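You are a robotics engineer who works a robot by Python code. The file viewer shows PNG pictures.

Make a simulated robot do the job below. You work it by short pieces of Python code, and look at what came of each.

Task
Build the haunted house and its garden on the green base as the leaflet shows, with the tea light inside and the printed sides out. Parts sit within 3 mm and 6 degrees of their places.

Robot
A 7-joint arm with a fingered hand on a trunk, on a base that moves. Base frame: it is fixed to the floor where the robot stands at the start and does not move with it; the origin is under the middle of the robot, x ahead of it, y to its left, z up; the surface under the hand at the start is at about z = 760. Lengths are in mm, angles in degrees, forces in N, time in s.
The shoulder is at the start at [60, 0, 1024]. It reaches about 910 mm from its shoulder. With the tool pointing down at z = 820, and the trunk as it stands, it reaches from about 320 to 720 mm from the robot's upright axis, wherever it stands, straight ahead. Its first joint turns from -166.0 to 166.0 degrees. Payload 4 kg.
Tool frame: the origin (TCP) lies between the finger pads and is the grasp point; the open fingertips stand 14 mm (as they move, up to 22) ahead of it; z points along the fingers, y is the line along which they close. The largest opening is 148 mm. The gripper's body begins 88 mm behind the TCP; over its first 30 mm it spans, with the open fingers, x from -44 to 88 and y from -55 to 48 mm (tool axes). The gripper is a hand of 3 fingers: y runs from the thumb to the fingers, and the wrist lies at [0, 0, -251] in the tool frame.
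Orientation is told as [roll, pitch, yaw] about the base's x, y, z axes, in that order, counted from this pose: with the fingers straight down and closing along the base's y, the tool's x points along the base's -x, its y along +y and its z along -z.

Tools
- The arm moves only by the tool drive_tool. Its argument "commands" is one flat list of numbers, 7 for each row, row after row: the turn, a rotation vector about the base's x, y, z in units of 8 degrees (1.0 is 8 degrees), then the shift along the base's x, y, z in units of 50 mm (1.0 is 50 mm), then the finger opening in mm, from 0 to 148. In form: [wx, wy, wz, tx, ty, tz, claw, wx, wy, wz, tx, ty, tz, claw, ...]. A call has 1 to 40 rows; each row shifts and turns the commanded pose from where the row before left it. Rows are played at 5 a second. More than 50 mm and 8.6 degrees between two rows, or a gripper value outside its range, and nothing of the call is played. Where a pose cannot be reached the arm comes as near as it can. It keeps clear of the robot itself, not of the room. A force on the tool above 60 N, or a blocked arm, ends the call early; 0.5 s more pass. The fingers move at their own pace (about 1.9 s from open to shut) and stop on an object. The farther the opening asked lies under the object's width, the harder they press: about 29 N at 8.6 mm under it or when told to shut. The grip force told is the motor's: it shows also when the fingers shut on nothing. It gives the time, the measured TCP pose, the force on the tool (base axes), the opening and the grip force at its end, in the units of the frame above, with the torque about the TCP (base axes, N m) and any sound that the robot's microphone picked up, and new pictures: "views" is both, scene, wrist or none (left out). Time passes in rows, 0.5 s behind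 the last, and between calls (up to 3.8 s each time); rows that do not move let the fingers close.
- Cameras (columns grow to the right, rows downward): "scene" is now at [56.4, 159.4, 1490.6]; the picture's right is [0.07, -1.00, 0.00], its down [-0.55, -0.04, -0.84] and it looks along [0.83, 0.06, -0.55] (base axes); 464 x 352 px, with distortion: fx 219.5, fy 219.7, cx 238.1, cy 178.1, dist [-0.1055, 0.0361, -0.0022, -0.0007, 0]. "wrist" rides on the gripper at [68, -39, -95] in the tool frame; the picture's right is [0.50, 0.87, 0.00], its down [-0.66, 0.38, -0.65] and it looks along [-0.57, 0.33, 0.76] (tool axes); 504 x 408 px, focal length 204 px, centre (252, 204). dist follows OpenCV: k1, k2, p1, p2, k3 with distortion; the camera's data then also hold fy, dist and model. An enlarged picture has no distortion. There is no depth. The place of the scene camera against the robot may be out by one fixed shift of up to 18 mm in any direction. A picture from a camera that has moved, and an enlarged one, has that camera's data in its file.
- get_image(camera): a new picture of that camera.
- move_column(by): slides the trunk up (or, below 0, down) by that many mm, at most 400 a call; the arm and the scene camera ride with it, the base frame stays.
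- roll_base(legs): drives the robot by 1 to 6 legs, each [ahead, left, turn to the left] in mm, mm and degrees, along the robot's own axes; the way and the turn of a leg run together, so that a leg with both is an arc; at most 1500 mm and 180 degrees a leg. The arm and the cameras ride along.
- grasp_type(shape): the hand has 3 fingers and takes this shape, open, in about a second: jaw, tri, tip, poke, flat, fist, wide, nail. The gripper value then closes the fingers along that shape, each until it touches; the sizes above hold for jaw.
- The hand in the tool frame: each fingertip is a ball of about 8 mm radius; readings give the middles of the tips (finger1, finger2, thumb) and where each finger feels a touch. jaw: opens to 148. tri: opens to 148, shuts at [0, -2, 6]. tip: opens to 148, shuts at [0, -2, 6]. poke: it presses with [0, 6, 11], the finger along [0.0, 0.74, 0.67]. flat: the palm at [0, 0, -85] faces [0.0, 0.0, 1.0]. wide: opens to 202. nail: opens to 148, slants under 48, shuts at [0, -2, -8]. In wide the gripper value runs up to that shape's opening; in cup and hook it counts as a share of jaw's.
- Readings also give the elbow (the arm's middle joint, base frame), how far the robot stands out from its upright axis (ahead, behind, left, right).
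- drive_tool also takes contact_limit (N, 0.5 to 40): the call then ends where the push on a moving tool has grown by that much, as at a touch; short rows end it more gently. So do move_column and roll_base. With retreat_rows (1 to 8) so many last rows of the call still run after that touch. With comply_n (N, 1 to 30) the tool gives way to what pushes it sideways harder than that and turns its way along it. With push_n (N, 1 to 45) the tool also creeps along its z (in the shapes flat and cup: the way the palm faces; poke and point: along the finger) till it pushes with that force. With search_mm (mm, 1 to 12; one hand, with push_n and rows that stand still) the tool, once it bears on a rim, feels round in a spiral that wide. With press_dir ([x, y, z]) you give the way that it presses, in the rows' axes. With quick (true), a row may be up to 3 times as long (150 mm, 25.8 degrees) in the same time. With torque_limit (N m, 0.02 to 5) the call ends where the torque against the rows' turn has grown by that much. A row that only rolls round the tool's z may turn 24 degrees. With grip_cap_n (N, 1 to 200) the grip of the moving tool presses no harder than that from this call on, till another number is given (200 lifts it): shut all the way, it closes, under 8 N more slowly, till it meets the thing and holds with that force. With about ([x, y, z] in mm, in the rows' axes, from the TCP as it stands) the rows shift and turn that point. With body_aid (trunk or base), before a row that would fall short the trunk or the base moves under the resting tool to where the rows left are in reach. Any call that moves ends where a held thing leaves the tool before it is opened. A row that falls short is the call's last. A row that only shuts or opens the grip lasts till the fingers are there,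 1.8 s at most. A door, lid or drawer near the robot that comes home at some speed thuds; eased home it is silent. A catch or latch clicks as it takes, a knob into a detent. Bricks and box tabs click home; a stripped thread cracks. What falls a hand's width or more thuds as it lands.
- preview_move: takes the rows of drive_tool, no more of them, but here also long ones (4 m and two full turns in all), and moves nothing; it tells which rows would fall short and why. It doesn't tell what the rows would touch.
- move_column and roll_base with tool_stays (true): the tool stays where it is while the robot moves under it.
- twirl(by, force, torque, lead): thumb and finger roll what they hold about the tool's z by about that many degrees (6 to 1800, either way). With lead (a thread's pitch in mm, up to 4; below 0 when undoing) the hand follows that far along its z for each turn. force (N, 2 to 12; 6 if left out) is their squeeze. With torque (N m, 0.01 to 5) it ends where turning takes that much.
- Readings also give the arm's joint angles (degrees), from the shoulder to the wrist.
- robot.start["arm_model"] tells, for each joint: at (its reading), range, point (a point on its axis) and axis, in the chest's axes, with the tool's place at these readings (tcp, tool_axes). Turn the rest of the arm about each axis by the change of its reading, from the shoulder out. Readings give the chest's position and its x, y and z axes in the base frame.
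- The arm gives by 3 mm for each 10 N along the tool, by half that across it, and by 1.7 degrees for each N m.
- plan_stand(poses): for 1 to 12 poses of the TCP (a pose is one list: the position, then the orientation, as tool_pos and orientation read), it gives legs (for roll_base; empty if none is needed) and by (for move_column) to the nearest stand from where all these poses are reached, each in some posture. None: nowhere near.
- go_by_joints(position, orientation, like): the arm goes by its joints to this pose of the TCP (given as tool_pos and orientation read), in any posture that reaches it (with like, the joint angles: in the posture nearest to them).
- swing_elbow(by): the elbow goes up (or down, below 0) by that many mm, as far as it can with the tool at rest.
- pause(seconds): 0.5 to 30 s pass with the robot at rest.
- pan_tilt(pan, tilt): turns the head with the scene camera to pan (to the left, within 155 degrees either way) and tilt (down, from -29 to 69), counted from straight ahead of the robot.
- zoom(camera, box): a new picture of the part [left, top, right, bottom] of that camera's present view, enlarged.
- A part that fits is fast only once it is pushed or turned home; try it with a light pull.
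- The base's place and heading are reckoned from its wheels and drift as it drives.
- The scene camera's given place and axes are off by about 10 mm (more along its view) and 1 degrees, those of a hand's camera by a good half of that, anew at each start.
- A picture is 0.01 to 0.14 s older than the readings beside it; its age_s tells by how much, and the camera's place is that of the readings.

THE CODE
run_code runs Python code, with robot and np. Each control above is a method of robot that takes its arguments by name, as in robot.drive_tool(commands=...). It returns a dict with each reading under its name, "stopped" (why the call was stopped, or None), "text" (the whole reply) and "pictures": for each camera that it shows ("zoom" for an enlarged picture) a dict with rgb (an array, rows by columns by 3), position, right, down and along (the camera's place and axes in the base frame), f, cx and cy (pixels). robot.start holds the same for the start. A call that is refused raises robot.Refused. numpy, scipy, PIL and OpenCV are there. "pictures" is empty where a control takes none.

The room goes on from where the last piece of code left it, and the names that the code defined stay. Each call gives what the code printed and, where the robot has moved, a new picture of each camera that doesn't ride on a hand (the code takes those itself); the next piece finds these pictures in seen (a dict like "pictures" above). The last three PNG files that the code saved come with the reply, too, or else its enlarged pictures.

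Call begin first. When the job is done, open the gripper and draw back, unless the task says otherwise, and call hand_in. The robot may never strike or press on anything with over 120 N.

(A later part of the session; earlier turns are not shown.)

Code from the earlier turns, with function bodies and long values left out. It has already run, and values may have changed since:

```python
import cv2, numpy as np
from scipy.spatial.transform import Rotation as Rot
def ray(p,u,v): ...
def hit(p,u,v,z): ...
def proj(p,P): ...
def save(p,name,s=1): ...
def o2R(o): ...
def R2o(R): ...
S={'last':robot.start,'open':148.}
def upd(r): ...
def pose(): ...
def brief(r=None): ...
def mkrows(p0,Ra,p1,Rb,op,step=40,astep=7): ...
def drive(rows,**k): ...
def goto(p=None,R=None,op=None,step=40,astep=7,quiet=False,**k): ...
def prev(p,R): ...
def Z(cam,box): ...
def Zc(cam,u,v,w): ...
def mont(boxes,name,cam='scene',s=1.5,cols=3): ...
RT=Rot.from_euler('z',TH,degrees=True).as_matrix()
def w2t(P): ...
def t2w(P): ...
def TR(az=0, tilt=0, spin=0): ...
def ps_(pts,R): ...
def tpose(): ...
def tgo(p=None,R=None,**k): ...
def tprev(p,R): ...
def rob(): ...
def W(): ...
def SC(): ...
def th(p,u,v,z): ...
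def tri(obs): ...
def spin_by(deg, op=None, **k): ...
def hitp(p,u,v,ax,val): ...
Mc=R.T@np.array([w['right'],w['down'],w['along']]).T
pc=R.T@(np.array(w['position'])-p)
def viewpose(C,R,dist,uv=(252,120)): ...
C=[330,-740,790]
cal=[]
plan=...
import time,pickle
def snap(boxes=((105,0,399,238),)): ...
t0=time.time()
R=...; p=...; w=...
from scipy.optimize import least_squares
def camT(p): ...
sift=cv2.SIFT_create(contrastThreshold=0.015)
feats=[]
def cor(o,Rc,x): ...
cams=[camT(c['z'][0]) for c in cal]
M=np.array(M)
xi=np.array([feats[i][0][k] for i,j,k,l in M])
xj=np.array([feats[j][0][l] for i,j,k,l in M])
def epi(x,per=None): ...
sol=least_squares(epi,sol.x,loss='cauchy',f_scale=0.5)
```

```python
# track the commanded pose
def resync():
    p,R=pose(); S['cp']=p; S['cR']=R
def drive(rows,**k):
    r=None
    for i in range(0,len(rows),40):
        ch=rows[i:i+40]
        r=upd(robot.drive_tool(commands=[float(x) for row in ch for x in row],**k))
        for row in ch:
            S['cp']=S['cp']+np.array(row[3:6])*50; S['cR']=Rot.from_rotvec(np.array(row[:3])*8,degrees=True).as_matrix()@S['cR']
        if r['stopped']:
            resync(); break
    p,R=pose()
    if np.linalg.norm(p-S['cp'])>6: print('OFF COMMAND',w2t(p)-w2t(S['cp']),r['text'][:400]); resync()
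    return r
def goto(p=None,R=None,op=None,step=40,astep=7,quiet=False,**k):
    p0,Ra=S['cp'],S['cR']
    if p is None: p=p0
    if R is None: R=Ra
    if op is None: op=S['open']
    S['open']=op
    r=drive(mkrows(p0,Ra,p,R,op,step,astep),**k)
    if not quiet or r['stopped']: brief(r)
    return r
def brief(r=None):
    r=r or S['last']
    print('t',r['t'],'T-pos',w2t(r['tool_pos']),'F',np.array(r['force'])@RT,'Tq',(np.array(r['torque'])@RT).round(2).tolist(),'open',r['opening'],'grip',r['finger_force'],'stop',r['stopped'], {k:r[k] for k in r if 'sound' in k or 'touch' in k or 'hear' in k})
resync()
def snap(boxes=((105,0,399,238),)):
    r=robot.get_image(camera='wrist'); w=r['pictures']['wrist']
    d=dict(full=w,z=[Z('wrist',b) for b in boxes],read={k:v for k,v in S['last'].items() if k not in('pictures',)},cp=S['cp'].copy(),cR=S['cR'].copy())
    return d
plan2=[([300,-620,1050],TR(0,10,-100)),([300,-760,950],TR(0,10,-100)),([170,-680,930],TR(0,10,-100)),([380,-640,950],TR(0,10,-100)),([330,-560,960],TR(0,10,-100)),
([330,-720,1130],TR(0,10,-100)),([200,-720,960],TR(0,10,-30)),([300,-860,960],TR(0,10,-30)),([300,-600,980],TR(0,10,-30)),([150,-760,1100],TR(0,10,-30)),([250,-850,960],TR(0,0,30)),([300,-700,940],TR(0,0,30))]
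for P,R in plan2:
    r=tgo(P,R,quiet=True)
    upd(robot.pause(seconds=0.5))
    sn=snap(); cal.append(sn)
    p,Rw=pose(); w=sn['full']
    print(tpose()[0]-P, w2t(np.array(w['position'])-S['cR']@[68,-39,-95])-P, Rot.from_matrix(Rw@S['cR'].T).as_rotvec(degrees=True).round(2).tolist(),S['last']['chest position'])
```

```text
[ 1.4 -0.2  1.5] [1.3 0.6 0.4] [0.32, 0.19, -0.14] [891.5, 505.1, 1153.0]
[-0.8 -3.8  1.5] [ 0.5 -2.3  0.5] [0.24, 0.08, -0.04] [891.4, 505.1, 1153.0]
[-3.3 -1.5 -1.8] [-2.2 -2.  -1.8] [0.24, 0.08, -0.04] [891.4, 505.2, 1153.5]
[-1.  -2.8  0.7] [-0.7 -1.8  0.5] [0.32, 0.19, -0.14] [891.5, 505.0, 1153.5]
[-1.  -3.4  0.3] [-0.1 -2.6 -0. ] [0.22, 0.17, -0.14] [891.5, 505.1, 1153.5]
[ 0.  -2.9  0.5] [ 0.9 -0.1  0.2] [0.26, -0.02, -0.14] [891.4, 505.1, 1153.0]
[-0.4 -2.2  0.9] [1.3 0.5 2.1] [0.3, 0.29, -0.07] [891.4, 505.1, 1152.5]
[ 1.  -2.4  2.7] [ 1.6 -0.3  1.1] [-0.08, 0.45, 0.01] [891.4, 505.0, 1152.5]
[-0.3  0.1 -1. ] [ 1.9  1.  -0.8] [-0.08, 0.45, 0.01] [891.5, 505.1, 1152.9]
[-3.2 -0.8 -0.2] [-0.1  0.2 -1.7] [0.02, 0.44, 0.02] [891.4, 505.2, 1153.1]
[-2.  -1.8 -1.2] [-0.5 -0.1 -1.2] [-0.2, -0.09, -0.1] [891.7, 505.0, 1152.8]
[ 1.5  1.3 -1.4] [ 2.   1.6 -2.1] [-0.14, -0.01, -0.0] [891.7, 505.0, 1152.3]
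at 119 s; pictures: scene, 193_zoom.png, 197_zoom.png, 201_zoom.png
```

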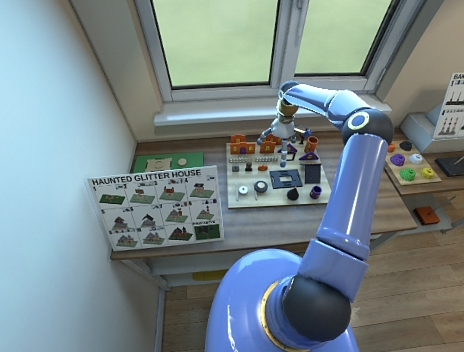

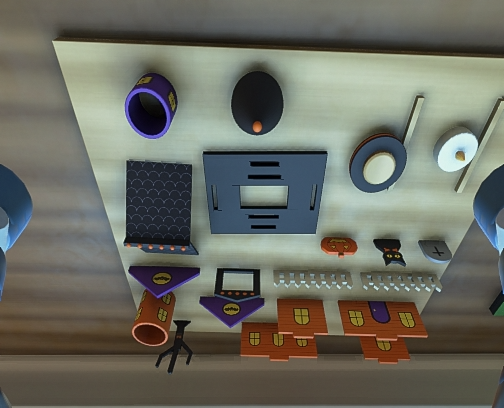

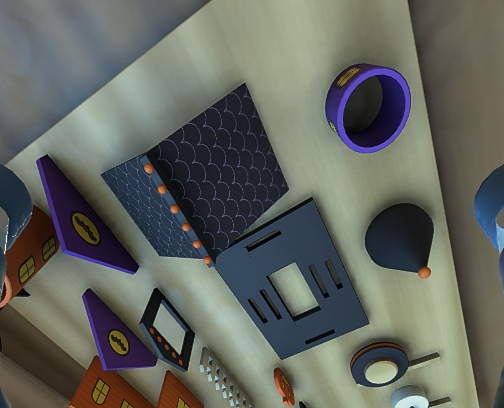

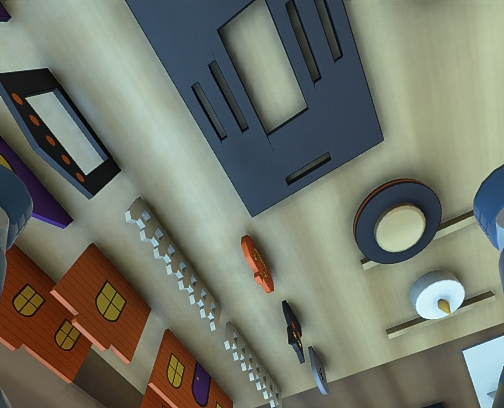

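```python
from scipy.sparse import lil_matrix
def getfeat(z):
    g=cv2.cvtColor(z['rgb'],cv2.COLOR_RGB2GRAY)
    m=np.full(g.shape,255,np.uint8); m[140:,:50]=0; m[140:,-50:]=0
    k,d=cv2.SIFT_create(contrastThreshold=0.015,enable_precise_upscale=True).detectAndCompute(g,m)
    xy=np.array([[(q.pt[0]+0.5-z['cx'])/z['f'],(q.pt[1]+0.5-z['cy'])/z['f'],1] for q in k])
    return xy,np.sqrt(d/d.sum(1,keepdims=True)),np.array([q.size for q in k])
feats=[getfeat(c['z'][0]) for c in cal]
cams=[camT(c['z'][0]) for c in cal]
M=[]
for i in range(len(cal)):
    for j in range(i+1,len(cal)):
        D=2-2*feats[i][1]@feats[j][1].T
        a=D.argmin(1); b=D.argmin(0); s=np.sort(D,1)
        for k in range(len(a)):
            if b[a[k]]==k and s[k,0]<0.55*s[k,1] and feats[i][2][k]<8 and feats[j][2][a[k]]<8: M.append((i,j,k,a[k]))
M=np.array(M); print(len(M))
xi=np.array([feats[i][0][k] for i,j,k,l in M]); xj=np.array([feats[j][0][l] for i,j,k,l in M])
N=len(cal)
def res(v,fs):
    per=v[6:].reshape(N,6)
    e=epi(v[:6],per)
    e=np.sign(e)*fs*np.sqrt(np.log1p((e/fs)**2))
    return np.concatenate([e/0.6,(per/[0.7,0.7,0.7,0.08,0.08,0.08]).ravel(),v[:6]/[10,10,10,1,1,1]])
v=np.zeros(6+6*N)
for fs in (3,1,0.4):
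    sol=least_squares(res,v,args=(fs,),max_nfev=15); v=sol.x
    print(v[:6].round(2).tolist(),np.median(abs(epi(v[:6],v[6:].reshape(N,6)))))
cov=np.linalg.inv(sol.jac.T@sol.jac); print(np.sqrt(np.diag(cov))[:6].round(2).tolist())
per=v[6:].reshape(N,6)
for n,c in enumerate(cal):
    Rw=o2R(c['read']['orientation']); d=w2t(np.array(c['read']['tool_pos'])+Rw@[68,-39,-95])-cams[n][0]
    print(n,per[n,:3],per[n,3:].round(2).tolist(),d, ((M[:,0]==n)|(M[:,1]==n)).sum())
```

```text
4713
[1.18, 3.54, 5.48, 0.16, -0.77, 0.81] 2.4278762960060627
[0.73, 4.36, 1.28, -0.1, -0.3, -0.01] 2.9366687478163818
[0.47, 4.47, 0.67, -0.13, -0.19, -0.13] 3.0888552299732113
[0.29, 0.66, 1.04, 0.04, 0.07, 0.09]
0 [-0.5  0.2 -0.1] [0.02, 0.02, -0.02] [-0.4 -0.4  0.2] 394
1 [0.1 0.1 0.5] [-0.03, 0.02, 0.04] [-1.  -0.3  0.5] 457
2 [0.2 0.  0.3] [-0.03, -0.06, -0.01] [-0.8 -0.8  0.7] 481
3 [ 0.3  0.1 -0.3] [0.01, -0.12, -0.03] [ 0.3 -0.7  0.4] 466
4 [-0.3  0.5 -1. ] [-0.01, 0.03, 0.02] [-1.7 -1.5 -1.1] 470
5 [ 0.1 -0.2  0.3] [0.02, 0.04, -0.05] [-1.2 -1.5  1.4] 359
6 [ 0.2 -0.7 -0.9] [0.06, 0.15, 0.04] [-2.1 -1.   0.1] 534
7 [0.3 0.8 1.1] [0.05, -0.04, 0.02] [0.5 0.7 1.2] 594
8 [-0.6  0.7 -0.3] [0.04, 0.04, -0.01] [-1.3 -0.5  0.3] 332
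9 [-0.8 -0.   0.3] [-0.02, -0.01, -0.01] [-2.  -1.7  1.7] 434
10 [ 0.3 -0.5 -0.1] [-0.02, -0.03, -0.06] [-0.9 -2.1 -0.4] 190
11 [-0.1 -0.1 -0.1] [0.02, 0.05, -0.04] [-0.6 -1.5 -0.5] 423
12 [-0.2  0.3 -0.3] [0.01, 0.01, 0.01] [0.2 0.3 0.2] 509
13 [-0.3  0.   0.2] [-0.1, -0.06, 0.01] [ 0.8 -0.6  1.3] 462
14 [ 0.4  0.2 -0.4] [0.05, 0.05, -0.01] [-0.9 -1.5  1.2] 404
15 [ 0.3 -0.   0.4] [0.01, -0.04, -0.01] [-0.7  0.5  0.2] 259
16 [-0.1  0.3 -0.1] [0.01, -0.01, -0.01] [ 0.5 -0.8  0.4] 268
17 [0.5 0.1 0.3] [-0.02, -0.05, 0.08] [-0.4 -0.6  0.4] 256
18 [ 0.2 -0.  -0.3] [0.02, -0.01, -0.01] [-0.3 -2.9  0.7] 298
19 [ 0.4 -1.1 -0.6] [-0.06, 0.02, -0.07] [-1.1 -2.4 -0.5] 398
20 [0.5 0.1 0.9] [0.02, -0.05, 0.01] [-0.4 -1.6  1.8] 276
21 [-0.2 -0.5  0.2] [-0.02, -0.01, 0.01] [-2.1 -0.3 -0. ] 267
22 [-0.4 -0.5  0.6] [-0.05, 0.02, 0.01] [-2.9 -0.5  1.8] 352
23 [-0.1 -0.2 -0.2] [-0.01, -0.03, -0.02] [-1.9 -1.7 -0.2] 245
24 [-0.4  0.5 -0.2] [0.03, 0.05, 0.05] [-0.8 -0.2  0.6] 298
at 119 s; pictures: none, as the robot has not moved
```

```python
e=epi(v[:6],per)
print(np.percentile(abs(e),[10,25,50,75,90]))
keep=np.zeros(len(M),bool)
for i in range(N):
    for j in range(i+1,N):
        ix=np.where((M[:,0]==i)&(M[:,1]==j))[0]
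        if len(ix)>=25:
            E,m=cv2.findEssentialMat(xi[ix,:2],xj[ix,:2],np.eye(3),cv2.RANSAC,0.9999,0.7/350)
            m=m.ravel()>0
            if len(ix)>60: print(i,j,len(ix),m.sum(),np.median(e[ix[m]]).round(2),np.std(e[ix[m]]).round(2))
            if m.sum()>=20: keep[ix[m]]=True
print(keep.sum())
z=cal[0]['z'][0]; w=cal[0]['full']
k1,d1=sift.detectAndCompute(cv2.cvtColor(z['rgb'],7),None); k2,d2=sift.detectAndCompute(cv2.cvtColor(w['rgb'],7),None)
mm=[a for a,b in cv2.BFMatcher().knnMatch(d1,d2,k=2) if a.distance<0.6*b.distance]
A=np.array([k1[m.queryIdx].pt for m in mm])-0.25;B=np.array([k2[m.trainIdx].pt for m in mm])-0.25
print(cv2.estimateAffine2D(A,B,ransacReprojThreshold=1)[0].round(4).tolist(), 203.8/349.4, 252-252*203.8/349.4)
```

```text
[ 0.1  0.2  3.1 30.8 67.6]
6 7 69 41 -0.01 0.37
803
[[0.5832, -0.0001, 104.8317], [-0.0003, 0.5829, 0.0593]] 0.5832856325128792 105.01202060675442
at 119 s; pictures: none, as the robot has not moved
```

```python
M0=M.copy(); xi0=xi.copy(); xj0=xj.copy()
for thr in (2.0,1.0,0.7):
    M,xi,xj=M0,xi0,xj0
    e=epi(v[:6],v[6:].reshape(N,6)); k=abs(e)<thr
    M,xi,xj=M0[k],xi0[k],xj0[k]
    def res(v,fs):
        per=v[6:].reshape(N,6)
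        e=epi(v[:6],per)
        e=np.sign(e)*fs*np.sqrt(np.log1p((e/fs)**2))
        return np.concatenate([e/0.3,(per/[0.5,0.5,0.5,0.06,0.06,0.06]).ravel(),v[:6]/[6,6,6,1,1,1]])
    sol=least_squares(res,v,args=(0.5,),max_nfev=30); v=sol.x
    print(k.sum(),v[:6].round(2).tolist(),np.median(abs(epi(v[:6],v[6:].reshape(N,6)))))
cov=np.linalg.inv(sol.jac.T@sol.jac); print(np.sqrt(np.diag(cov))[:6].round(2).tolist())
per=v[6:].reshape(N,6); print(per.std(0).round(2).tolist())
dd=np.array([w2t(np.array(c['read']['tool_pos'])+o2R(c['read']['orientation'])@[68,-39,-95])-cams[n][0] for n,c in enumerate(cal)])
print(dd.mean(0),dd.std(0).round(2).tolist(),[np.polyfit(dd[:,k],per[:,k],1)[0].round(2) for k in range(3)])
pcs=np.array([o2R(c['read']['orientation']).T@(np.array(c['full']['position'])-c['read']['tool_pos']) for c in cal]); print(pcs.mean(0),pcs.std(0))
Ms=Rot.from_matrix([o2R(c['read']['orientation']).T@np.array([c['full'][k] for k in('right','down','along')]).T for c in cal]).mean().as_matrix(); print(Ms.round(4).tolist())
```

```text
2261 [0.61, 4.26, 0.75, -0.15, -0.2, -0.18] 0.17390987607605107
2101 [0.69, 4.28, 0.83, -0.14, -0.21, -0.18] 0.1598605490484349
1987 [0.67, 4.34, 0.77, -0.13, -0.21, -0.18] 0.1494531490209004
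[0.19, 0.46, 0.72, 0.02, 0.04, 0.06]
[0.41, 0.48, 0.52, 0.04, 0.06, 0.05]
[-0.8 -0.9  0.5] [0.9, 0.86, 0.75] [np.float64(0.12), np.float64(0.27), np.float64(0.45)]
[ 68.  -38.6 -94.3] [1.2 1.2 0.8]
[[0.5, -0.6553, -0.5662], [0.866, 0.3783, 0.327], [-0.0001, -0.6538, 0.7567]]
at 119 s; pictures: none, as the robot has not moved
```

```python
HE=v[:6].copy()
class Cam:
    def __init__(s,p,per=None,kind='wrist'):
        o,Rc=camT(p); U_,_,V_=np.linalg.svd(Rc); Rc=U_@V_
        if kind=='wrist': o,Rc=cor(o,Rc,HE)
        elif 'SE' in globals():
            o,Rc=cor(o,Rc,SE[:6]); o=o+SE[6:9]
        if per is not None: o=o+per[:3]; Rc=Rot.from_rotvec(per[3:],degrees=True).as_matrix()@Rc
        s.o,s.R,s.f,s.cx,s.cy,s.im=o,Rc,p['f'],p['cx'],p['cy'],p['rgb']
        s.dist=p.get('dist',None)
    def ray(s,u,v):
        x,y=(u-s.cx)/s.f,(v-s.cy)/s.f
        if s.dist is not None:
            x,y=cv2.undistortPointsIter(np.array([[[x,y]]],float),np.eye(3),np.array(s.dist,float),None,None,(3,100,1e-8))[0,0]
        r=s.R@[x,y,1]; return r/np.linalg.norm(r)
    def hit(s,u,v,val,ax=2):
        r=s.ray(u,v); return s.o+r*(val-s.o[ax])/r[ax]
    def proj(s,P):
        Q=(np.array(P,float)-s.o)@s.R; x=Q[...,0]/Q[...,2]; y=Q[...,1]/Q[...,2]
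        if s.dist is not None:
            k1,k2,p1,p2,k3=s.dist; r2=x*x+y*y; q=1+k1*r2+k2*r2*r2
            x,y=x*q+2*p1*x*y+p2*(r2+2*x*x), y*q+p1*(r2+2*y*y)+2*p2*x*y
        uv=np.stack([s.cx+s.f*x,s.cy+s.f*y],-1); uv[Q[...,2]<=0]=-1e4
        return uv
    def warp(s,O,ex,ey,w,h,res):
        # picture of the plane O + a*ex + b*ey (a right, b down), w x h mm centred on O
        a=(np.arange(int(w*res))+.5)/res-w/2; b=(np.arange(int(h*res))+.5)/res-h/2
        P=np.array(O,float)+a[None,:,None]*np.array(ex,float)+b[:,None,None]*np.array(ey,float)
        uv=(s.proj(P)-0.5).astype(np.float32)
        return cv2.remap(s.im,uv[...,0],uv[...,1],cv2.INTER_CUBIC)
def triC(obs):
    A=np.zeros((3,3));b=np.zeros(3); rs=[(c.o,c.ray(u,v)) for c,u,v in obs]
    for o,r in rs:
        Mx=np.eye(3)-np.outer(r,r);A+=Mx;b+=Mx@o
    X=np.linalg.solve(A,b)
    return X, np.array([np.linalg.norm(np.cross(X-o,r)) for o,r in rs]).round(2).tolist()
def ticks(im,O,w,h,res,step,sx=-1,sy=-1,ia=1,ib=0,alpha=0.35):
    # grid for a warp whose right axis is sx*axis ia and whose down axis is sy*axis ib
    im=im.copy(); ov=im.copy(); lab=[]
    for val in np.arange(np.ceil((O[ia]-w/2)/step)*step,O[ia]+w/2,step):
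        x=int(round((sx*(val-O[ia])+w/2)*res-.5)); cv2.line(ov,(x,0),(x,im.shape[0]),(0,255,255),1); lab.append((f'{val:.0f}',(x+2,12)))
    for val in np.arange(np.ceil((O[ib]-h/2)/step)*step,O[ib]+h/2,step):
        y=int(round((sy*(val-O[ib])+h/2)*res-.5)); cv2.line(ov,(0,y),(im.shape[1],y),(0,255,255),1); lab.append((f'{val:.0f}',(2,y-2)))
    im=cv2.addWeighted(ov,alpha,im,1-alpha,0)
    for t,xy in lab: cv2.putText(im,t,xy,0,0.42,(0,0,0),3); cv2.putText(im,t,xy,0,0.42,(255,255,0),1)
    return im
def top(c,O,w,h,res,step=None):
    im=c.warp(O,[0,-1,0],[-1,0,0],w,h,res)
    return ticks(im,O,w,h,res,step) if step else im
def front(c,O,w,h,res,step=None):
    im=c.warp(O,[0,-1,0],[0,0,-1],w,h,res)
    return ticks(im,O,w,h,res,step,ia=1,ib=2) if step else im
CZ=[Cam(c['z'][0],per[n]) for n,c in enumerate(cal)]; CF=[Cam(c['full'],per[n]) for n,c in enumerate(cal)]
pts=[]
for (i,j,k,l),a,b in zip(M,xi,xj):
    ra=CZ[i].R@a; rb=CZ[j].R@b
    if np.degrees(np.arccos(ra@rb/np.linalg.norm(ra)/np.linalg.norm(rb)))>12:
        X,e=triC([(CZ[i],*(a[:2]*CZ[i].f+[CZ[i].cx,CZ[i].cy])),(CZ[j],*(b[:2]*CZ[j].f+[CZ[j].cx,CZ[j].cy]))]); pts.append(X)
pts=np.array(pts); print(len(pts)); h,b=np.histogram(pts[:,2],np.arange(740,800,2)); print(list(zip(b.tolist(),h.tolist())))
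ims=[top(CZ[n],[340,-715,772],520,460,1.7,50) for n in (18,22)]
save(np.hstack(ims),'m')
```

```text
966
[(740, 0), (742, 0), (744, 0), (746, 0), (748, 0), (750, 1), (752, 1), (754, 0), (756, 0), (758, 1), (760, 0), (762, 0), (764, 0), (766, 1), (768, 1), (770, 7), (772, 11), (774, 33), (776, 92), (778, 44), (780, 37), (782, 112), (784, 59), (786, 10), (788, 19), (790, 14), (792, 4), (794, 4), (796, 26)]
at 119 s; pictures: m.png
```

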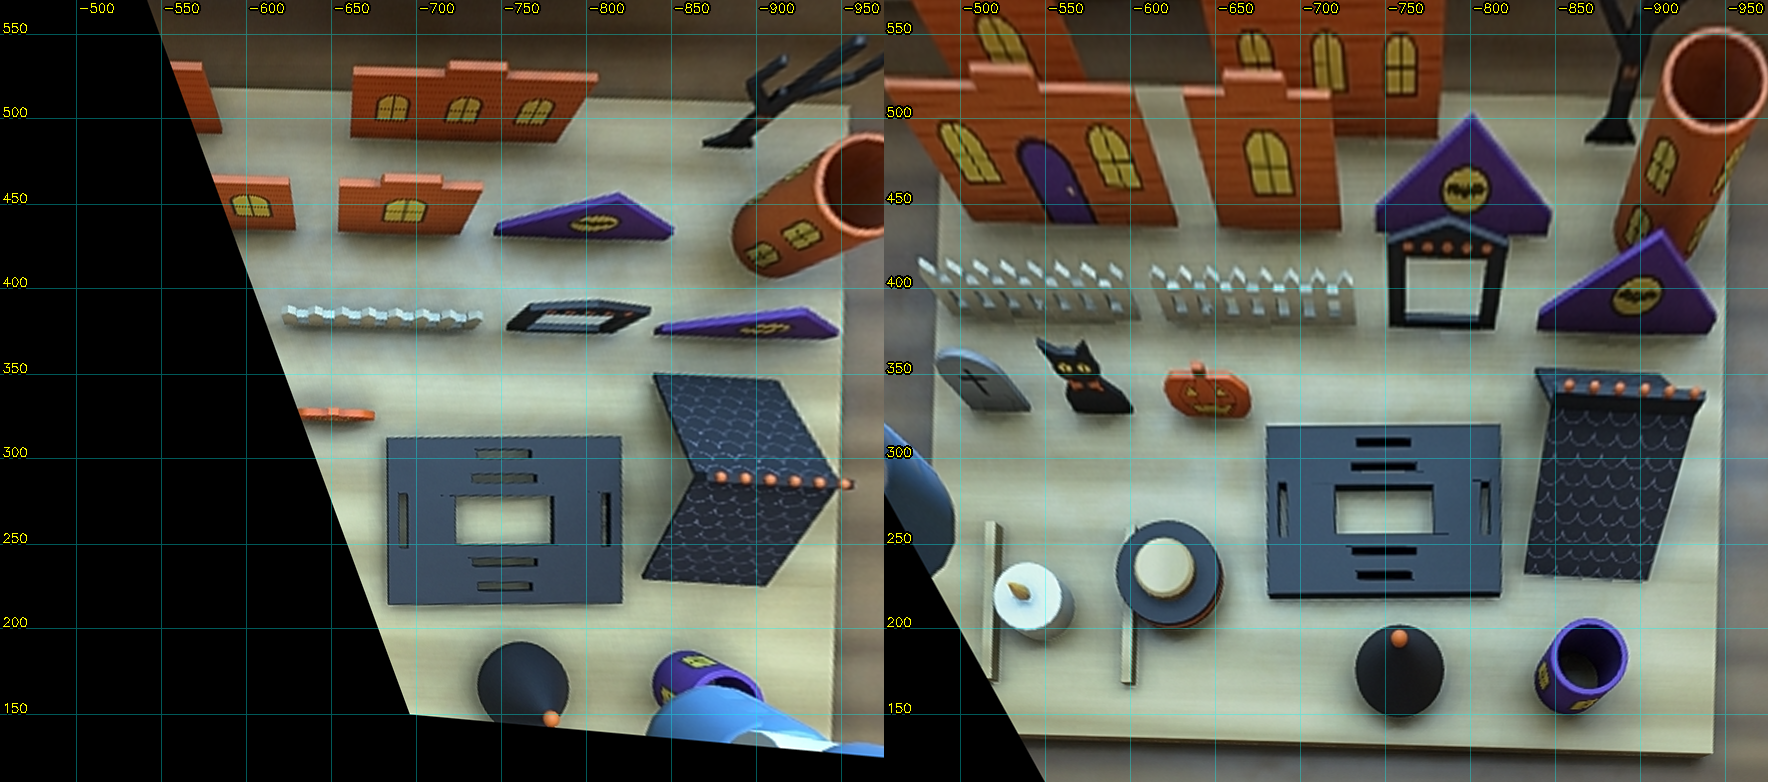

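```python
for X in (380,400,420,440,455,470): ps_([[X,-617,840]],TR(0,0,-90))
r=tgo([100,-900,1000],TR(0,0,-30),quiet=True)
r=tgo([-60,-980,960],TR(0,0,0)); print(r['joint angles'])
tprev([-60,-980,960],TR(0,0,30))
```

```text
[[380, -617, 840]] [0.0, 0.0, -1.0] legs: None; by: None
[[400, -617, 840]] [0.0, 0.0, -1.0] legs: None; by: None
[[420, -617, 840]] [0.0, 0.0, -1.0] legs: None; by: None
[[440, -617, 840]] [0.0, 0.0, -1.0] legs: None; by: None
[[455, -617, 840]] [0.0, 0.0, -1.0] legs: None; by: None
[[470, -617, 840]] [0.0, 0.0, -1.0] legs: None; by: None
t 122.6 T-pos [ -58.4 -980.4  959.8] F [-0.4 -0.3  0.1] Tq [0.0, 0.0, -0.02] open 146.5 grip 0.0 stop None {}
[100.5, 39.0, 52.8, 112.8, -41.3, 48.8, -115.0]
every row is in reach
fingertips at the last pose, as now bent (base frame): [[621.0, 196.0, 955.0], [731.0, 106.0, 955.0], [599.0, 55.0, 954.0]]
at 123 s; pictures: scene
```

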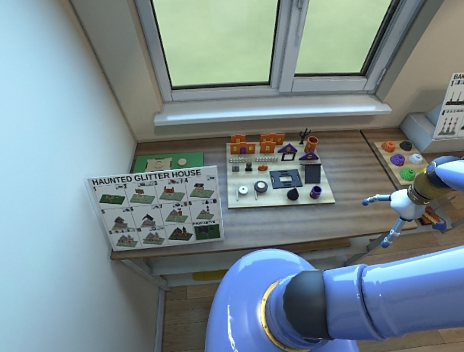

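```python
r=tgo([-50,-980,900],TR(0,0,45)); print(r['joint angles'])
g1=snap([(150,0,400,202)])
r=tgo([-200,-1050,800],TR(0,0,35)); print(r['joint angles'])
g2=snap([(130,0,380,202)])
save(np.hstack([g1['full']['rgb'],g2['full']['rgb']]),'a',1.7)
save(np.hstack([g1['z'][0]['rgb'],g2['z'][0]['rgb']]),'b',1.7)
```

```text
t 124.5 T-pos [ -50.3 -980.8  899.5] F [ 0.4 -0.4  0.4] Tq [0.04, -0.0, 0.02] open 146.5 grip 0.0 stop None {}
[99.5, 50.6, 53.7, 112.4, -56.6, 48.3, -148.2]
t 126.0 T-pos [ -199.4 -1050.2   798.7] F [-0.8  0.3 -0.5] Tq [-0.01, 0.04, 0.03] open 146.5 grip 0.1 stop None {}
[113.2, 62.0, 42.1, 106.8, -65.8, 40.0, -155.5]
at 126 s; pictures: scene, a.png, b.png
```

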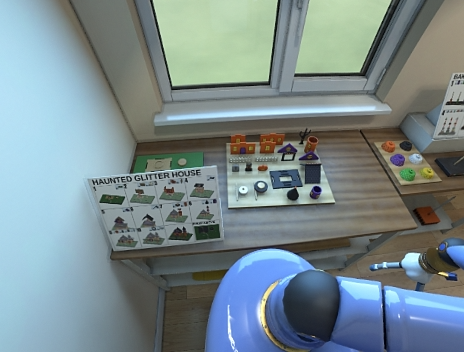

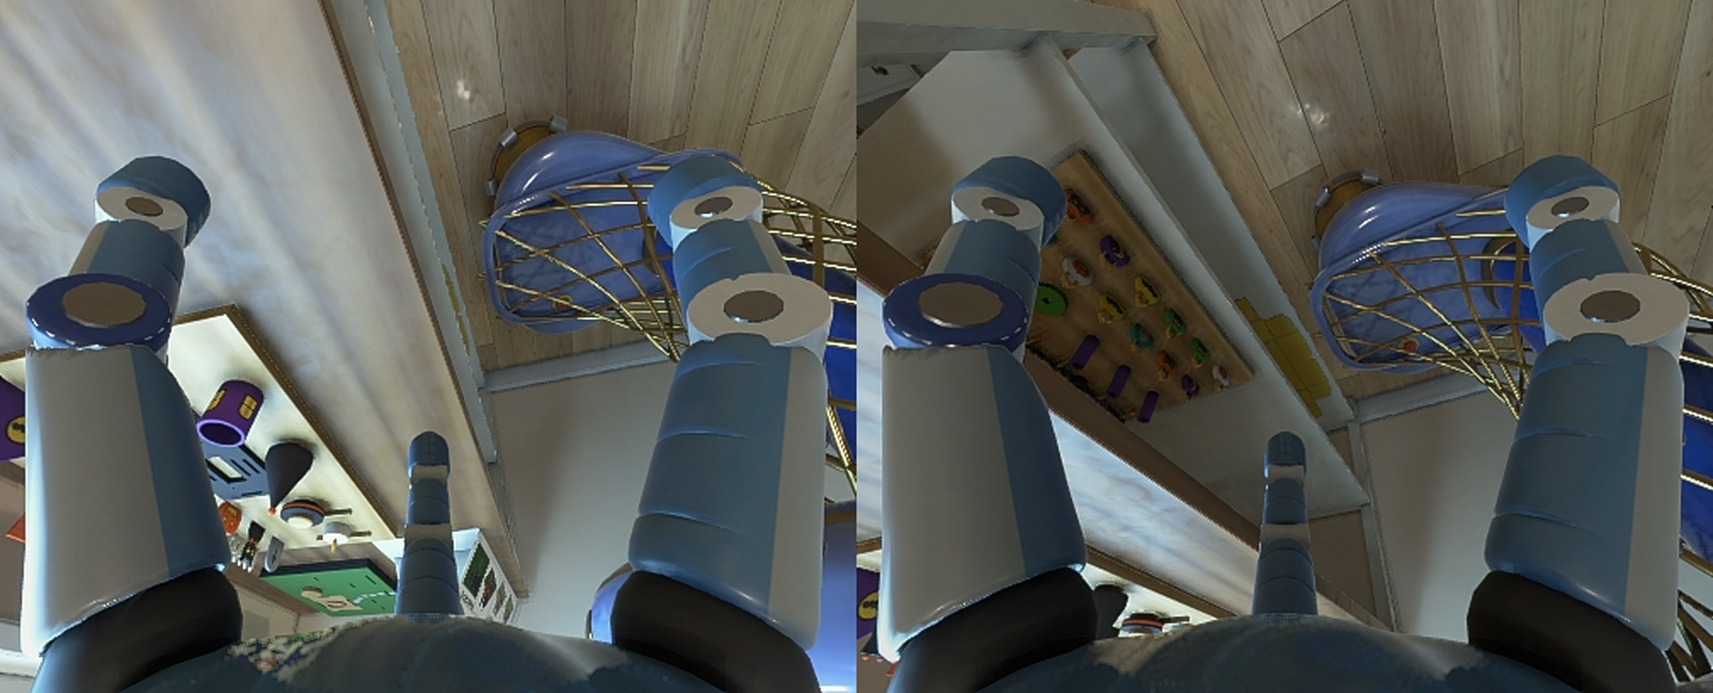

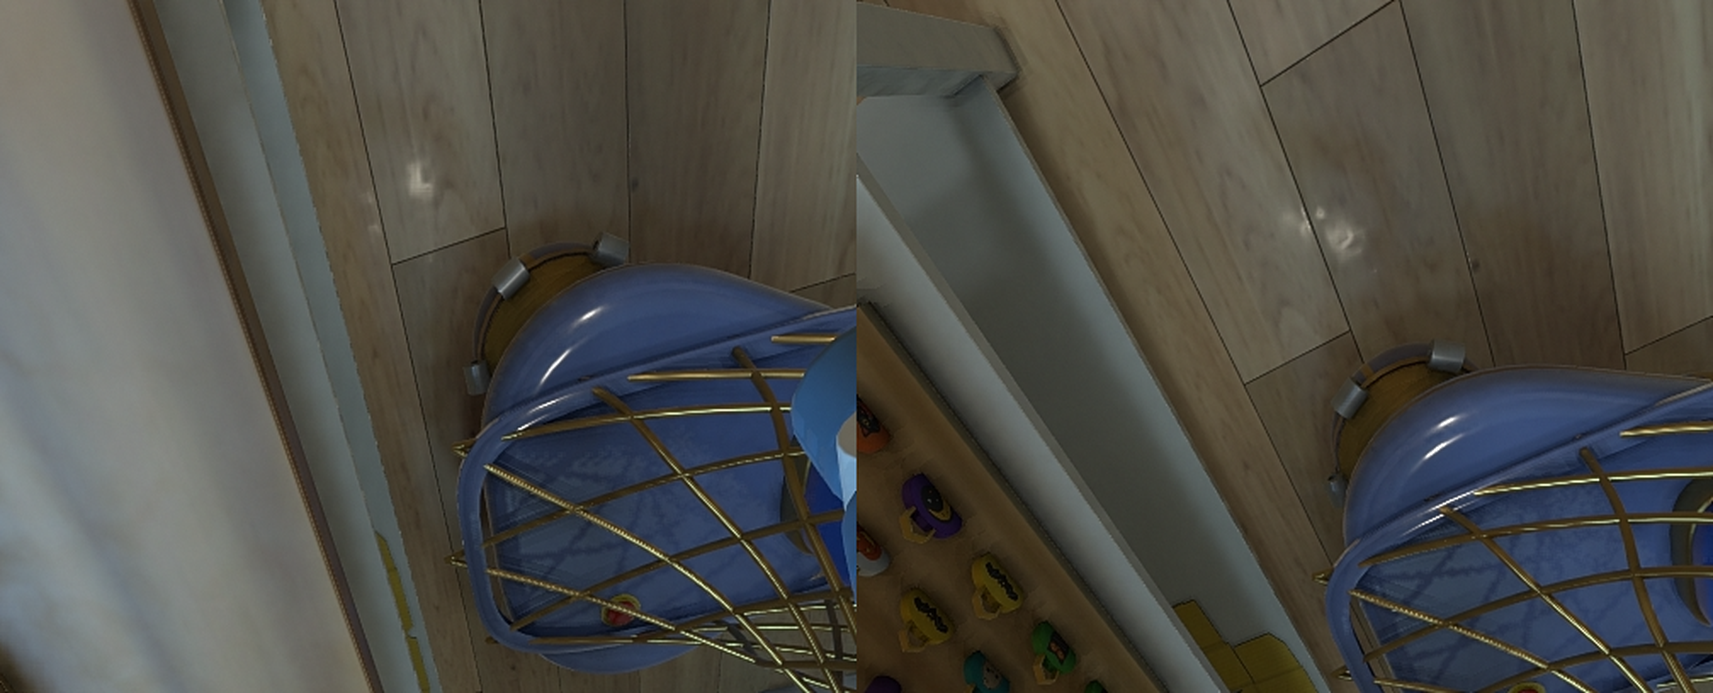

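```python
a1,a2=Cam(g1['full']),Cam(g2['full']); b1,b2=Cam(g1['z'][0]),Cam(g2['z'][0])
f=lambda x,y,k=0:((x-k*856.8)/1.7,y/1.7)
print('skirt tip',triC([(b1,*f(455,449)),(b2,*f(1313,576,1))]))
print('roller',triC([(b1,*f(511,278)),(b2,*f(1351,400,1))]), triC([(b1,*f(611,249)),(b2,*f(1447,357,1))]))
def lineY(c1,p1,c2,p2):
    # line parallel to Y seen at p1,p2 -> X,z
    r1=c1.ray(*p1)[[0,2]]; r2=c2.ray(*p2)[[0,2]]
    t=np.linalg.solve(np.c_[r1,-r2],(c2.o-c1.o)[[0,2]]); return c1.o[[0,2]]+t[0]*r1
print('low shelf',lineY(b1,f(353,350),b2,f(1150,360,1)))
print('up shelf',lineY(b1,f(305,320),b2,f(1050,420,1)))
print('top edge',a1.hit(*f(400,230),760),a1.hit(*f(520,595),760),a1.hit(*f(321,3),760))
print('wall/floor',a1.hit(*f(560,383),0),a2.hit(*f(1400,415,1),0),'table corner',a1.hit(*f(520,595),760), 'upshelf corner',triC([(a1,*f(495,461)),(a2,*f(1367,503,1))]))
print('chest',a1.hit(*f(591,630),-617,1))
print(rob())
```

```text
skirt tip (array([ -98.7, -747.6,  253.2]), [2.86, 2.86])
roller (array([-192.1, -865.6,  143. ]), [0.22, 0.22]) (array([-293.6, -866.3,  148.4]), [0.17, 0.17])
low shelf [-8.6 92.8]
up shelf [  4.2 370.1]
top edge [ -24.5 -963.1  760. ] [-23.4 -47.7 760. ] [  -22.5 -1080.7   760. ]
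wall/floor [-318.6  113.1    0. ] [-166.6  126.4    0. ] table corner [-23.4 -47.7 760. ] upshelf corner (array([-13.5, -74.2, 421.4]), [1.75, 1.75])
chest [-109.4 -617.   924.8]
(array([-337.9, -616.8]), 0.19999999999998863)
at 126 s; pictures: none, as the robot has not moved
```

```python
r=tgo([-150,-1000,1000],TR(0,0,0),quiet=True)
r=tgo([100,-700,1100],TR(0,0,-45),quiet=True)
r=tgo([200,-480,1330],TR(0,45,-90),quiet=True); print(r['joint angles'])
r=upd(robot.pan_tilt(pan=0,tilt=25)); sp=r['pictures']['scene']
uv=proj(sp,pose()[0])[0]; print(uv)
save(sp,'a',1.5)
```

```text
[73.3, -32.9, 64.3, 98.7, 37.8, 52.0, -11.8]
[245.1 207.9]
at 134 s; pictures: scene, a.png
```

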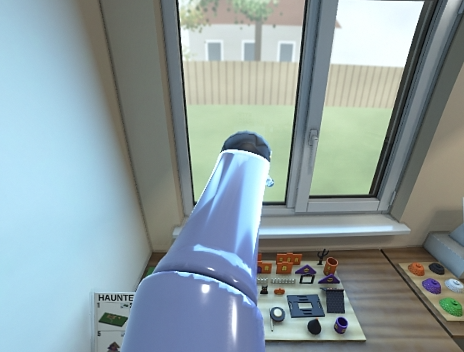

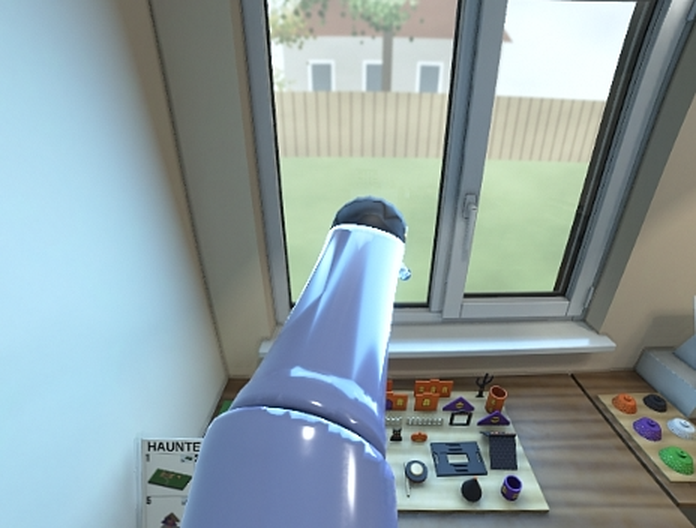

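```python
AM=robot.start['arm_model']
q0=np.array(AM['at']); PT=np.array(AM['point']); AX=np.array(AM['axis']); AX/=np.linalg.norm(AX,axis=1,keepdims=True); RNG=np.array(AM['range'])
TC0=np.array(AM['tcp']); TA0=np.array(AM['tool_axes']).T
def fk(q,allp=False):
    R=np.eye(3); t=np.zeros(3); P=[]
    for i in range(7):
        P.append(R@PT[i]+t)
        Ri=Rot.from_rotvec(AX[i]*np.radians(q[i]-q0[i])).as_matrix()
        t=R@(PT[i]-Ri@PT[i])+t; R=R@Ri
    return (R@TC0+t,R@TA0,np.array(P)) if allp else (R@TC0+t,R@TA0)
def chestT(r=None):
    r=r or S['last']; return w2t(r['chest position']), RT.T@np.array(r['chest axes']).T
def fkT(q,ch=None):
    c,Rc=ch or chestT(); p,R,P=fk(q,True); return c+Rc@p,Rc@R,c+P@Rc.T
def ikT(p,R,qs,ch=None,wq=0.02):
    def f(q):
        a,B,_=fkT(q,ch); return np.concatenate([a-p,Rot.from_matrix(B@R.T).as_rotvec(degrees=True)*4,wq*(q-qs)])
    qs=np.clip(np.array(qs,float),RNG[:,0]+1,RNG[:,1]-1)
    s=least_squares(f,qs,bounds=(RNG[:,0]+0.5,RNG[:,1]-0.5)); return s.x,np.linalg.norm(s.fun[:6])
for c in cal[::4]:
    a,B,P=fkT(c['read']['joint angles'],chestT(c['read'])); print(a-w2t(c['read']['tool_pos']),Rot.from_matrix(B@(RT.T@o2R(c['read']['orientation'])).T).as_rotvec(degrees=True))
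print(fk(np.zeros(7),True))
def gj(p,R,like):
    r=upd(robot.go_by_joints(position=list(map(float,t2w(p))),orientation=list(map(float,R2o(RT@R))),like=list(map(float,like)))); 
    S['cp']=t2w(p); S['cR']=RT@R
    if r['stopped']: resync()
    brief(r); print(r['joint angles']); return r
Rh=TR(90,75,-90); print(Rh)
q,e=ikT([130,-560,1330],Rh,[30,20,0,80,0,60,0]); print(q,e,fkT(q)[2])
```

```text
[-1.5  0.1 -0.7] [0.1 0.1 0.1]
[-0.2 -1.6 -0.3] [-0.1  0.  -0.2]
[0.8 1.1 0.7] [ 0.  -0.1 -0.1]
[-0.7 -1.4 -0.2] [-0.   0.  -0.1]
[-0.9  0.4  0.9] [ 0.  -0.1  0. ]
[-0.1  1.3 -0. ] [ 0.1 -0.   0. ]
[-0.2 -0.8 -0.2] [ 0.1 -0.1  0. ]
(array([ 59.8,  -0. , 910.9]), array([[ 0., -1., -0.],
       [ 1.,  0., -0.],
       [ 0., -0.,  1.]]), array([[  60. ,    0. , -161.7],
       [  60. ,    0. ,    0.2],
       [  59.9,   -0. ,  101.1],
       [  96.4,   -0. ,  336.8],
       [  59.9,    0. ,  440.3],
       [  59.9,   -0.1,  660.2],
       [  59.8,   -0. ,  730.2]]))
[[-0.   1.   0. ]
 [ 0.3 -0.   1. ]
 [ 1.   0.  -0.3]]
[ 39.5  17.1  18.4  92.6  63.3 103.1 -23.9] 0.008237739701232474 [[-277.4 -616.1  991.2]
 [-277.4 -616.1 1153.1]
 [-254.5 -634.9 1249.6]
 [-167.9 -690.9 1464.6]
 [ -65.9 -731.5 1465.7]
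 [ 129.9 -802.2 1394.9]
 [ 130.  -734.6 1376.8]]
at 134 s; pictures: none, as the robot has not moved
```

```python
r=gj([130,-560,1330],Rh,q)
r=upd(robot.pan_tilt(pan=-15,tilt=30)); sp=r['pictures']['scene']
uv=proj(sp,pose()[0]-40*pose()[1][:,2])[0]; print(uv)
ims=[];ws=[]
for sh in ('jaw','tip','nail'):
    r=upd(robot.grasp_type(shape=sh))
    for op in (30,4):
        S['open']=op
        r=drive([[0]*6+[op]]*3); print(sh,op,r['opening'],r['fingertips'])
        ims.append(Zc('scene',uv[0],uv[1],90)['rgb']); ws.append(Z('wrist',[130,100,374,298])['rgb'])
save(np.vstack([np.hstack(ims[0::2]),np.hstack(ims[1::2])]),'a',1.3)
save(np.vstack([np.hstack(ws[0::2]),np.hstack(ws[1::2])]),'b',1.2)
```

```text
t 135.7 T-pos [ 130.  -560.2 1329.2] F [-0.2 -0.6  0.1] Tq [0.01, -0.01, 0.01] open 146.5 grip 0.0 stop None {}
[39.0, 17.0, 17.9, 92.8, 63.5, 103.4, -24.2]
[234.9 193.9]
jaw 30 28.5 [[20.2, 11.2, 6.1], [-20.0, 11.3, 6.2], [0.3, -22.8, 6.6]]
jaw 4 3.4 [[8.2, 5.1, 5.4], [-8.4, 5.2, 5.8], [-0.5, -10.3, 6.9]]
tip 30 30.0 [[19.8, 11.4, 5.9], [-19.5, 12.8, 6.7], [-0.2, -23.0, 5.9]]
tip 4 4.3 [[8.2, 5.3, 6.5], [-9.8, 5.1, 6.7], [0.1, -9.9, 6.6]]
nail 30 30.1 [[19.9, 10.7, -7.7], [-19.3, 11.2, -8.3], [1.0, -23.1, -8.7]]
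nail 4 4.0 [[9.1, 4.6, -7.2], [-9.5, 4.8, -7.7], [0.0, -9.8, -7.5]]
at 154 s; pictures: scene, a.png, b.png
```

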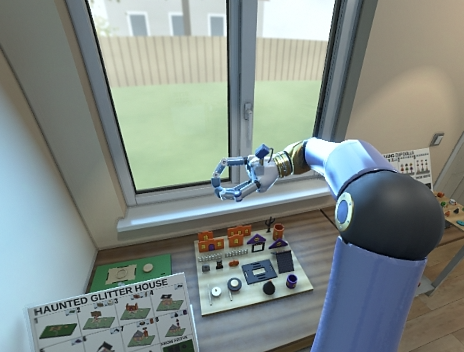

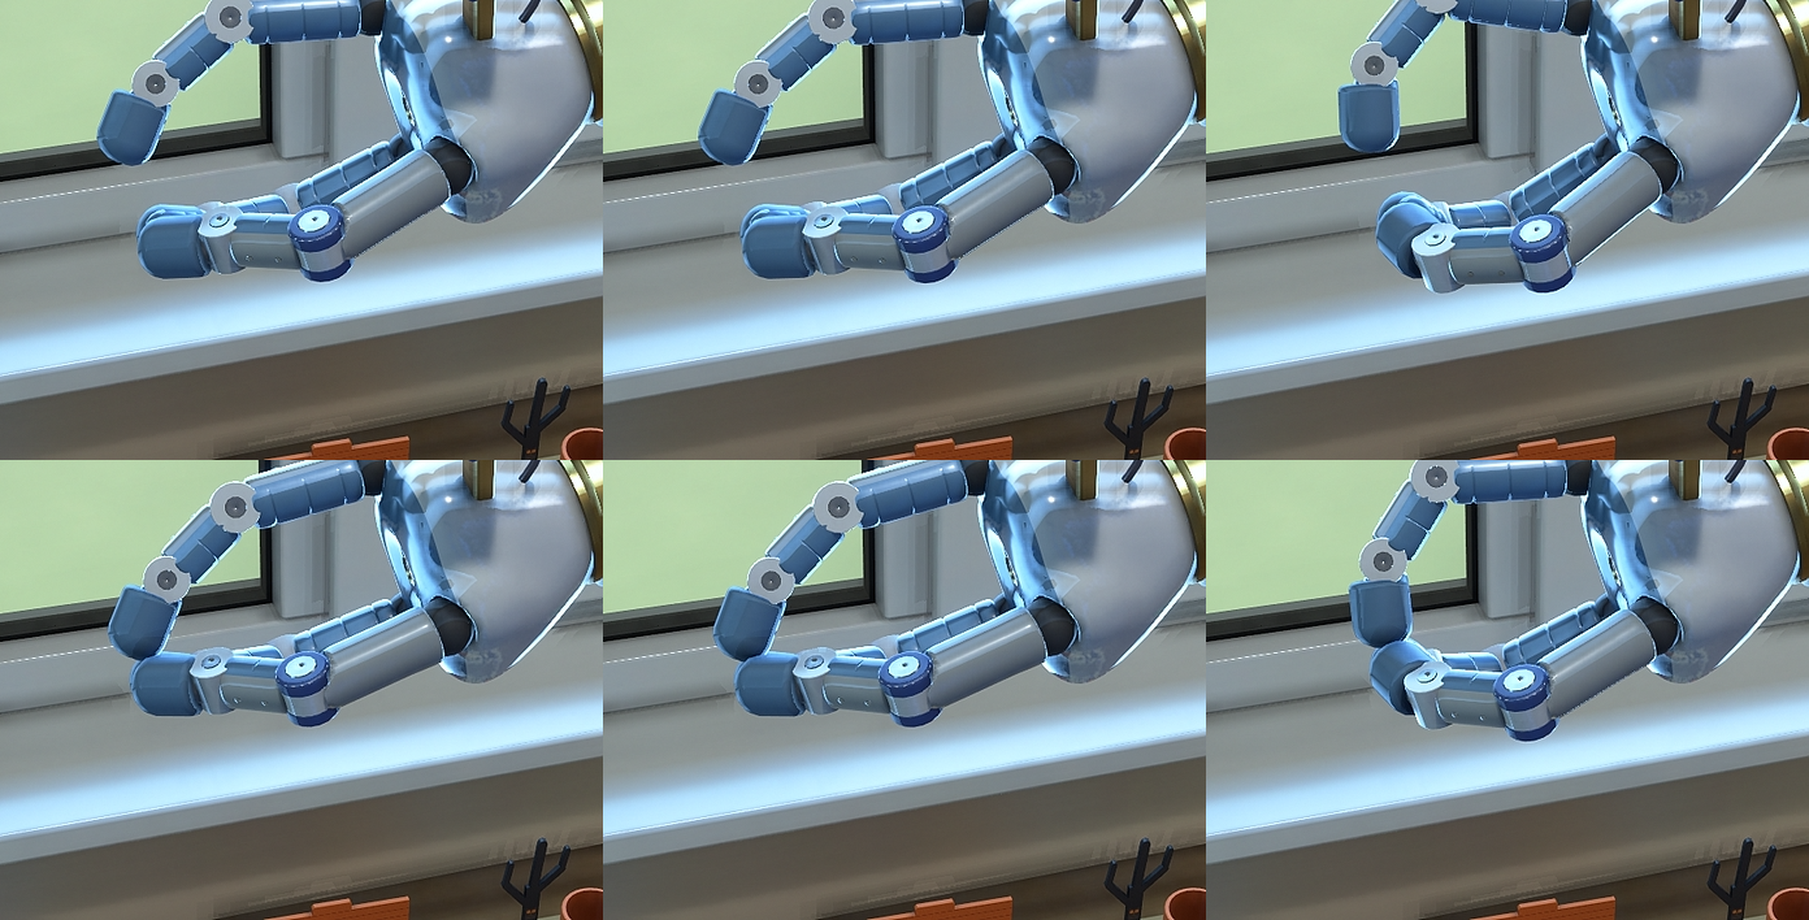

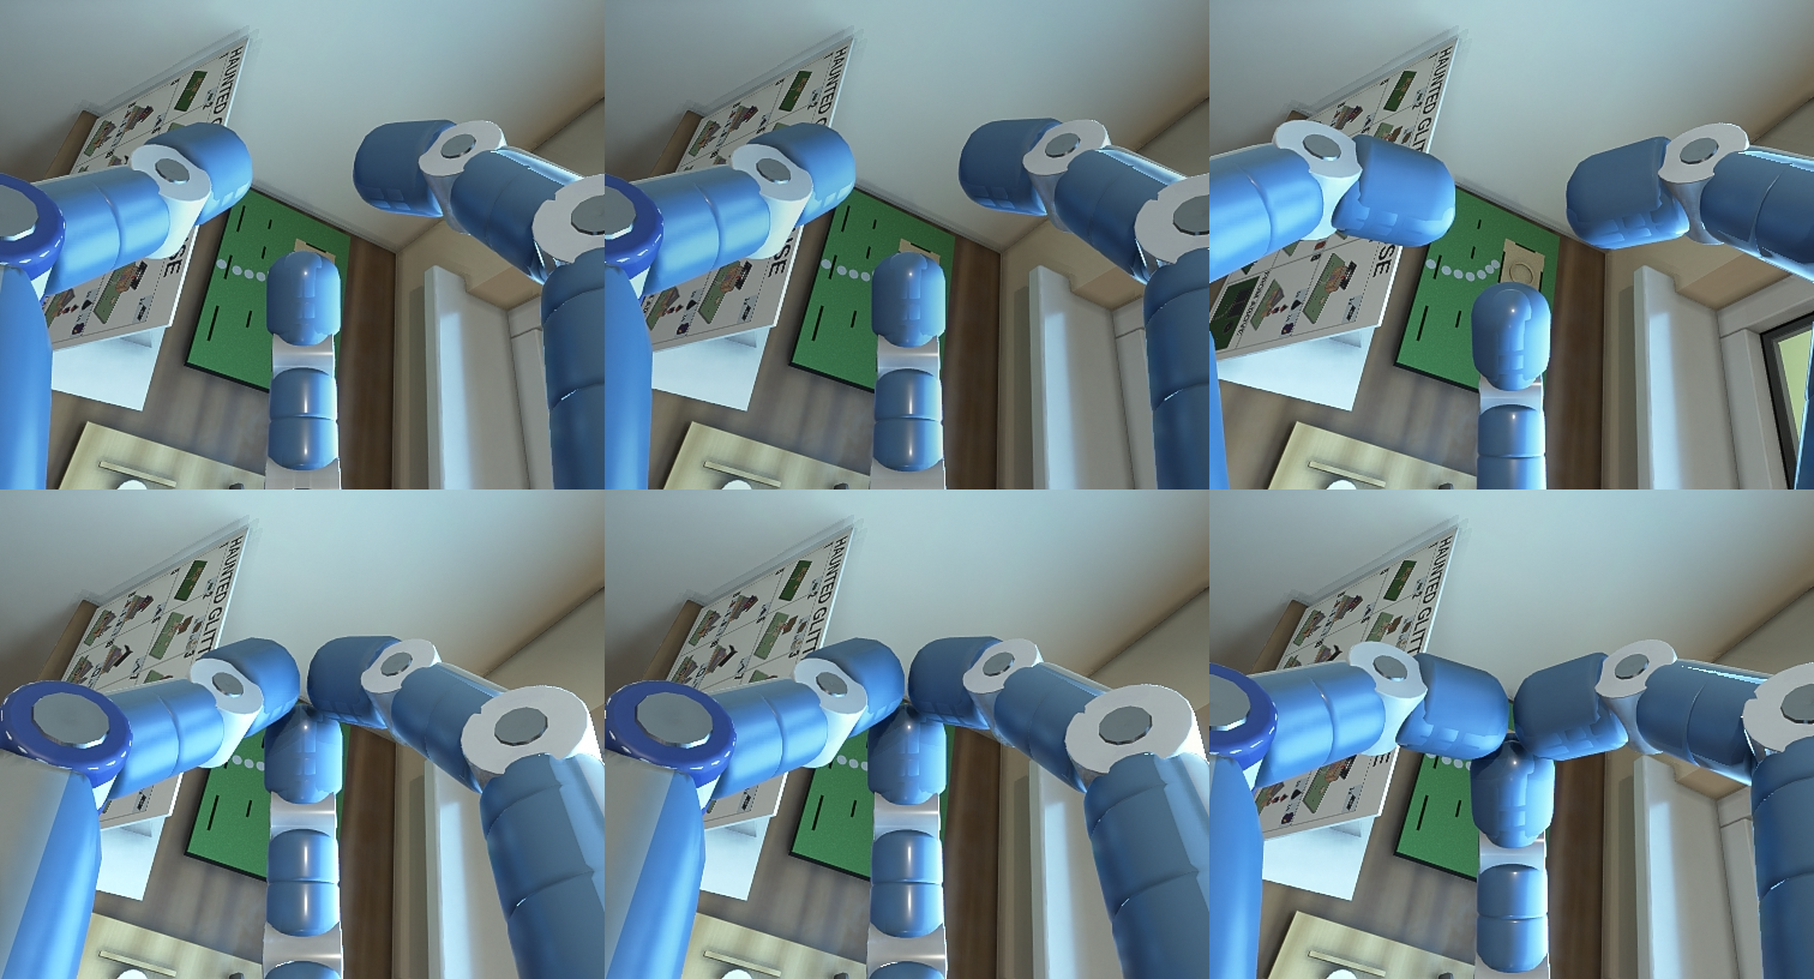

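```python
r=upd(robot.grasp_type(shape='jaw')); S['open']=148.
R=TR(0,20,-90); P=np.array([250,-640,1150])
q,e=ikT(P,R,[10,10,0,80,0,60,0]); print(q,e)
r=gj(P,R,q)
def roll_to(X,Y,H=0,**k):
    (x,y),h=rob(); d=Rot.from_euler('z',-h,degrees=True).as_matrix()[:2,:2]@[X-x,Y-y]
    c0,R0_=chestT(); cp=R0_.T@(w2t(S['cp'])-c0); cR=R0_.T@RT.T@S['cR']
    r=upd(robot.roll_base(legs=[[float(d[0]),float(d[1]),float(H-h)]],**k))
    if not k.get('tool_stays'):
        c1,R1=chestT(); S['cp']=t2w(c1+R1@cp); S['cR']=RT@R1@cR
    print('robot',rob(),'stop',r['stopped'],r['stands out'],'tool',tpose()[0])
    return r
r=roll_to(-335,-450)
r=upd(robot.pan_tilt(pan=10,tilt=52))
```

```text
[ 6.3 15.9  3.7 95.1 -0.1 49.  -2.7] 0.0036526058074151627
t 156.4 T-pos [ 251.3 -640.5 1149.5] F [ 0.5 -0.1 -0.3] Tq [-0.01, -0.03, -0.02] open 146.9 grip 0.1 stop None {}
[8.2, 16.0, 6.0, 95.0, -0.7, 49.2, -2.2]
robot (array([-330.9, -453.5]), 0.09999999999999432) stop None [641.0, 354.0, 319.0, 297.0] tool [ 255.4 -473.9 1149.5]
at 160 s; pictures: scene
```

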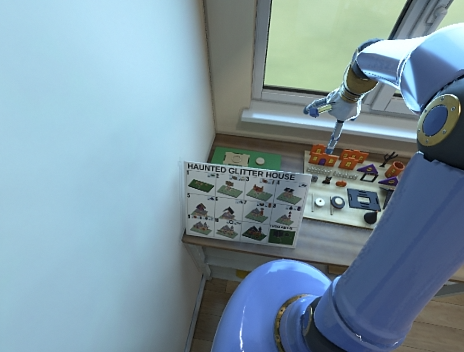

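```python
def chk(P,R):
    q,e=ikT(np.array(P,float),R,S['last']['joint angles']); pts=fkT(q)[2]
    print('chk',P,'err',round(e,1),'q',q,'elbow',pts[3],'wrist',pts[5],'ext',np.linalg.norm(pts[5]-pts[1]).round()); return e
sv=[]
for P,R in [([340,-220,1100],TR(20,20,-100)),([330,-330,1090],TR(20,15,-20)),([340,-380,1090],TR(20,15,30))]:
    if chk(P,R)<1:
        tgo(P,R); upd(robot.pause(seconds=0.5)); sv.append(snap())
save(np.hstack([s['full']['rgb'] for s in sv]),'a',1.25)
save(np.hstack([s['z'][0]['rgb'] for s in sv]),'b',1.25)
```

```text
chk [340, -220, 1100] err 0.0 q [-19.   40.7   3.1  64.3  -2.8  55.   32.2] elbow [ -39.9 -367.9 1383.9] wrist [ 259.4 -249.4 1335.6] ext 598.0
t 161.4 T-pos [ 340.3 -220.7 1099.6] F [-0.1 -0.2 -0.3] Tq [0.03, -0.0, -0.01] open 146.9 grip 0.1 stop None {}
chk [330, -330, 1090] err 0.0 q [  3.9  38.9  24.   71.2 -15.4  58.  -50.2] elbow [ -35.  -451.4 1393.3] wrist [ 269.  -352.3 1332.1] ext 579.0
t 165.2 T-pos [ 330.1 -330.8 1091.2] F [0.8 0.2 0.1] Tq [0.0, 0.01, 0.01] open 146.9 grip 0.0 stop None {}
chk [340, -380, 1090] err 0.0 q [  14.5   41.6   34.2   70.1  -22.3   59.8 -101.4] elbow [ -29.6 -491.8 1384.2] wrist [ 279.  -402.3 1332.1] ext 582.0
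t 167.9 T-pos [ 337.7 -379.6 1090.1] F [-0.4  0.3  0.4] Tq [-0.01, 0.0, 0.02] open 146.9 grip 0.0 stop None {}
at 168 s; pictures: scene, a.png, b.png
```

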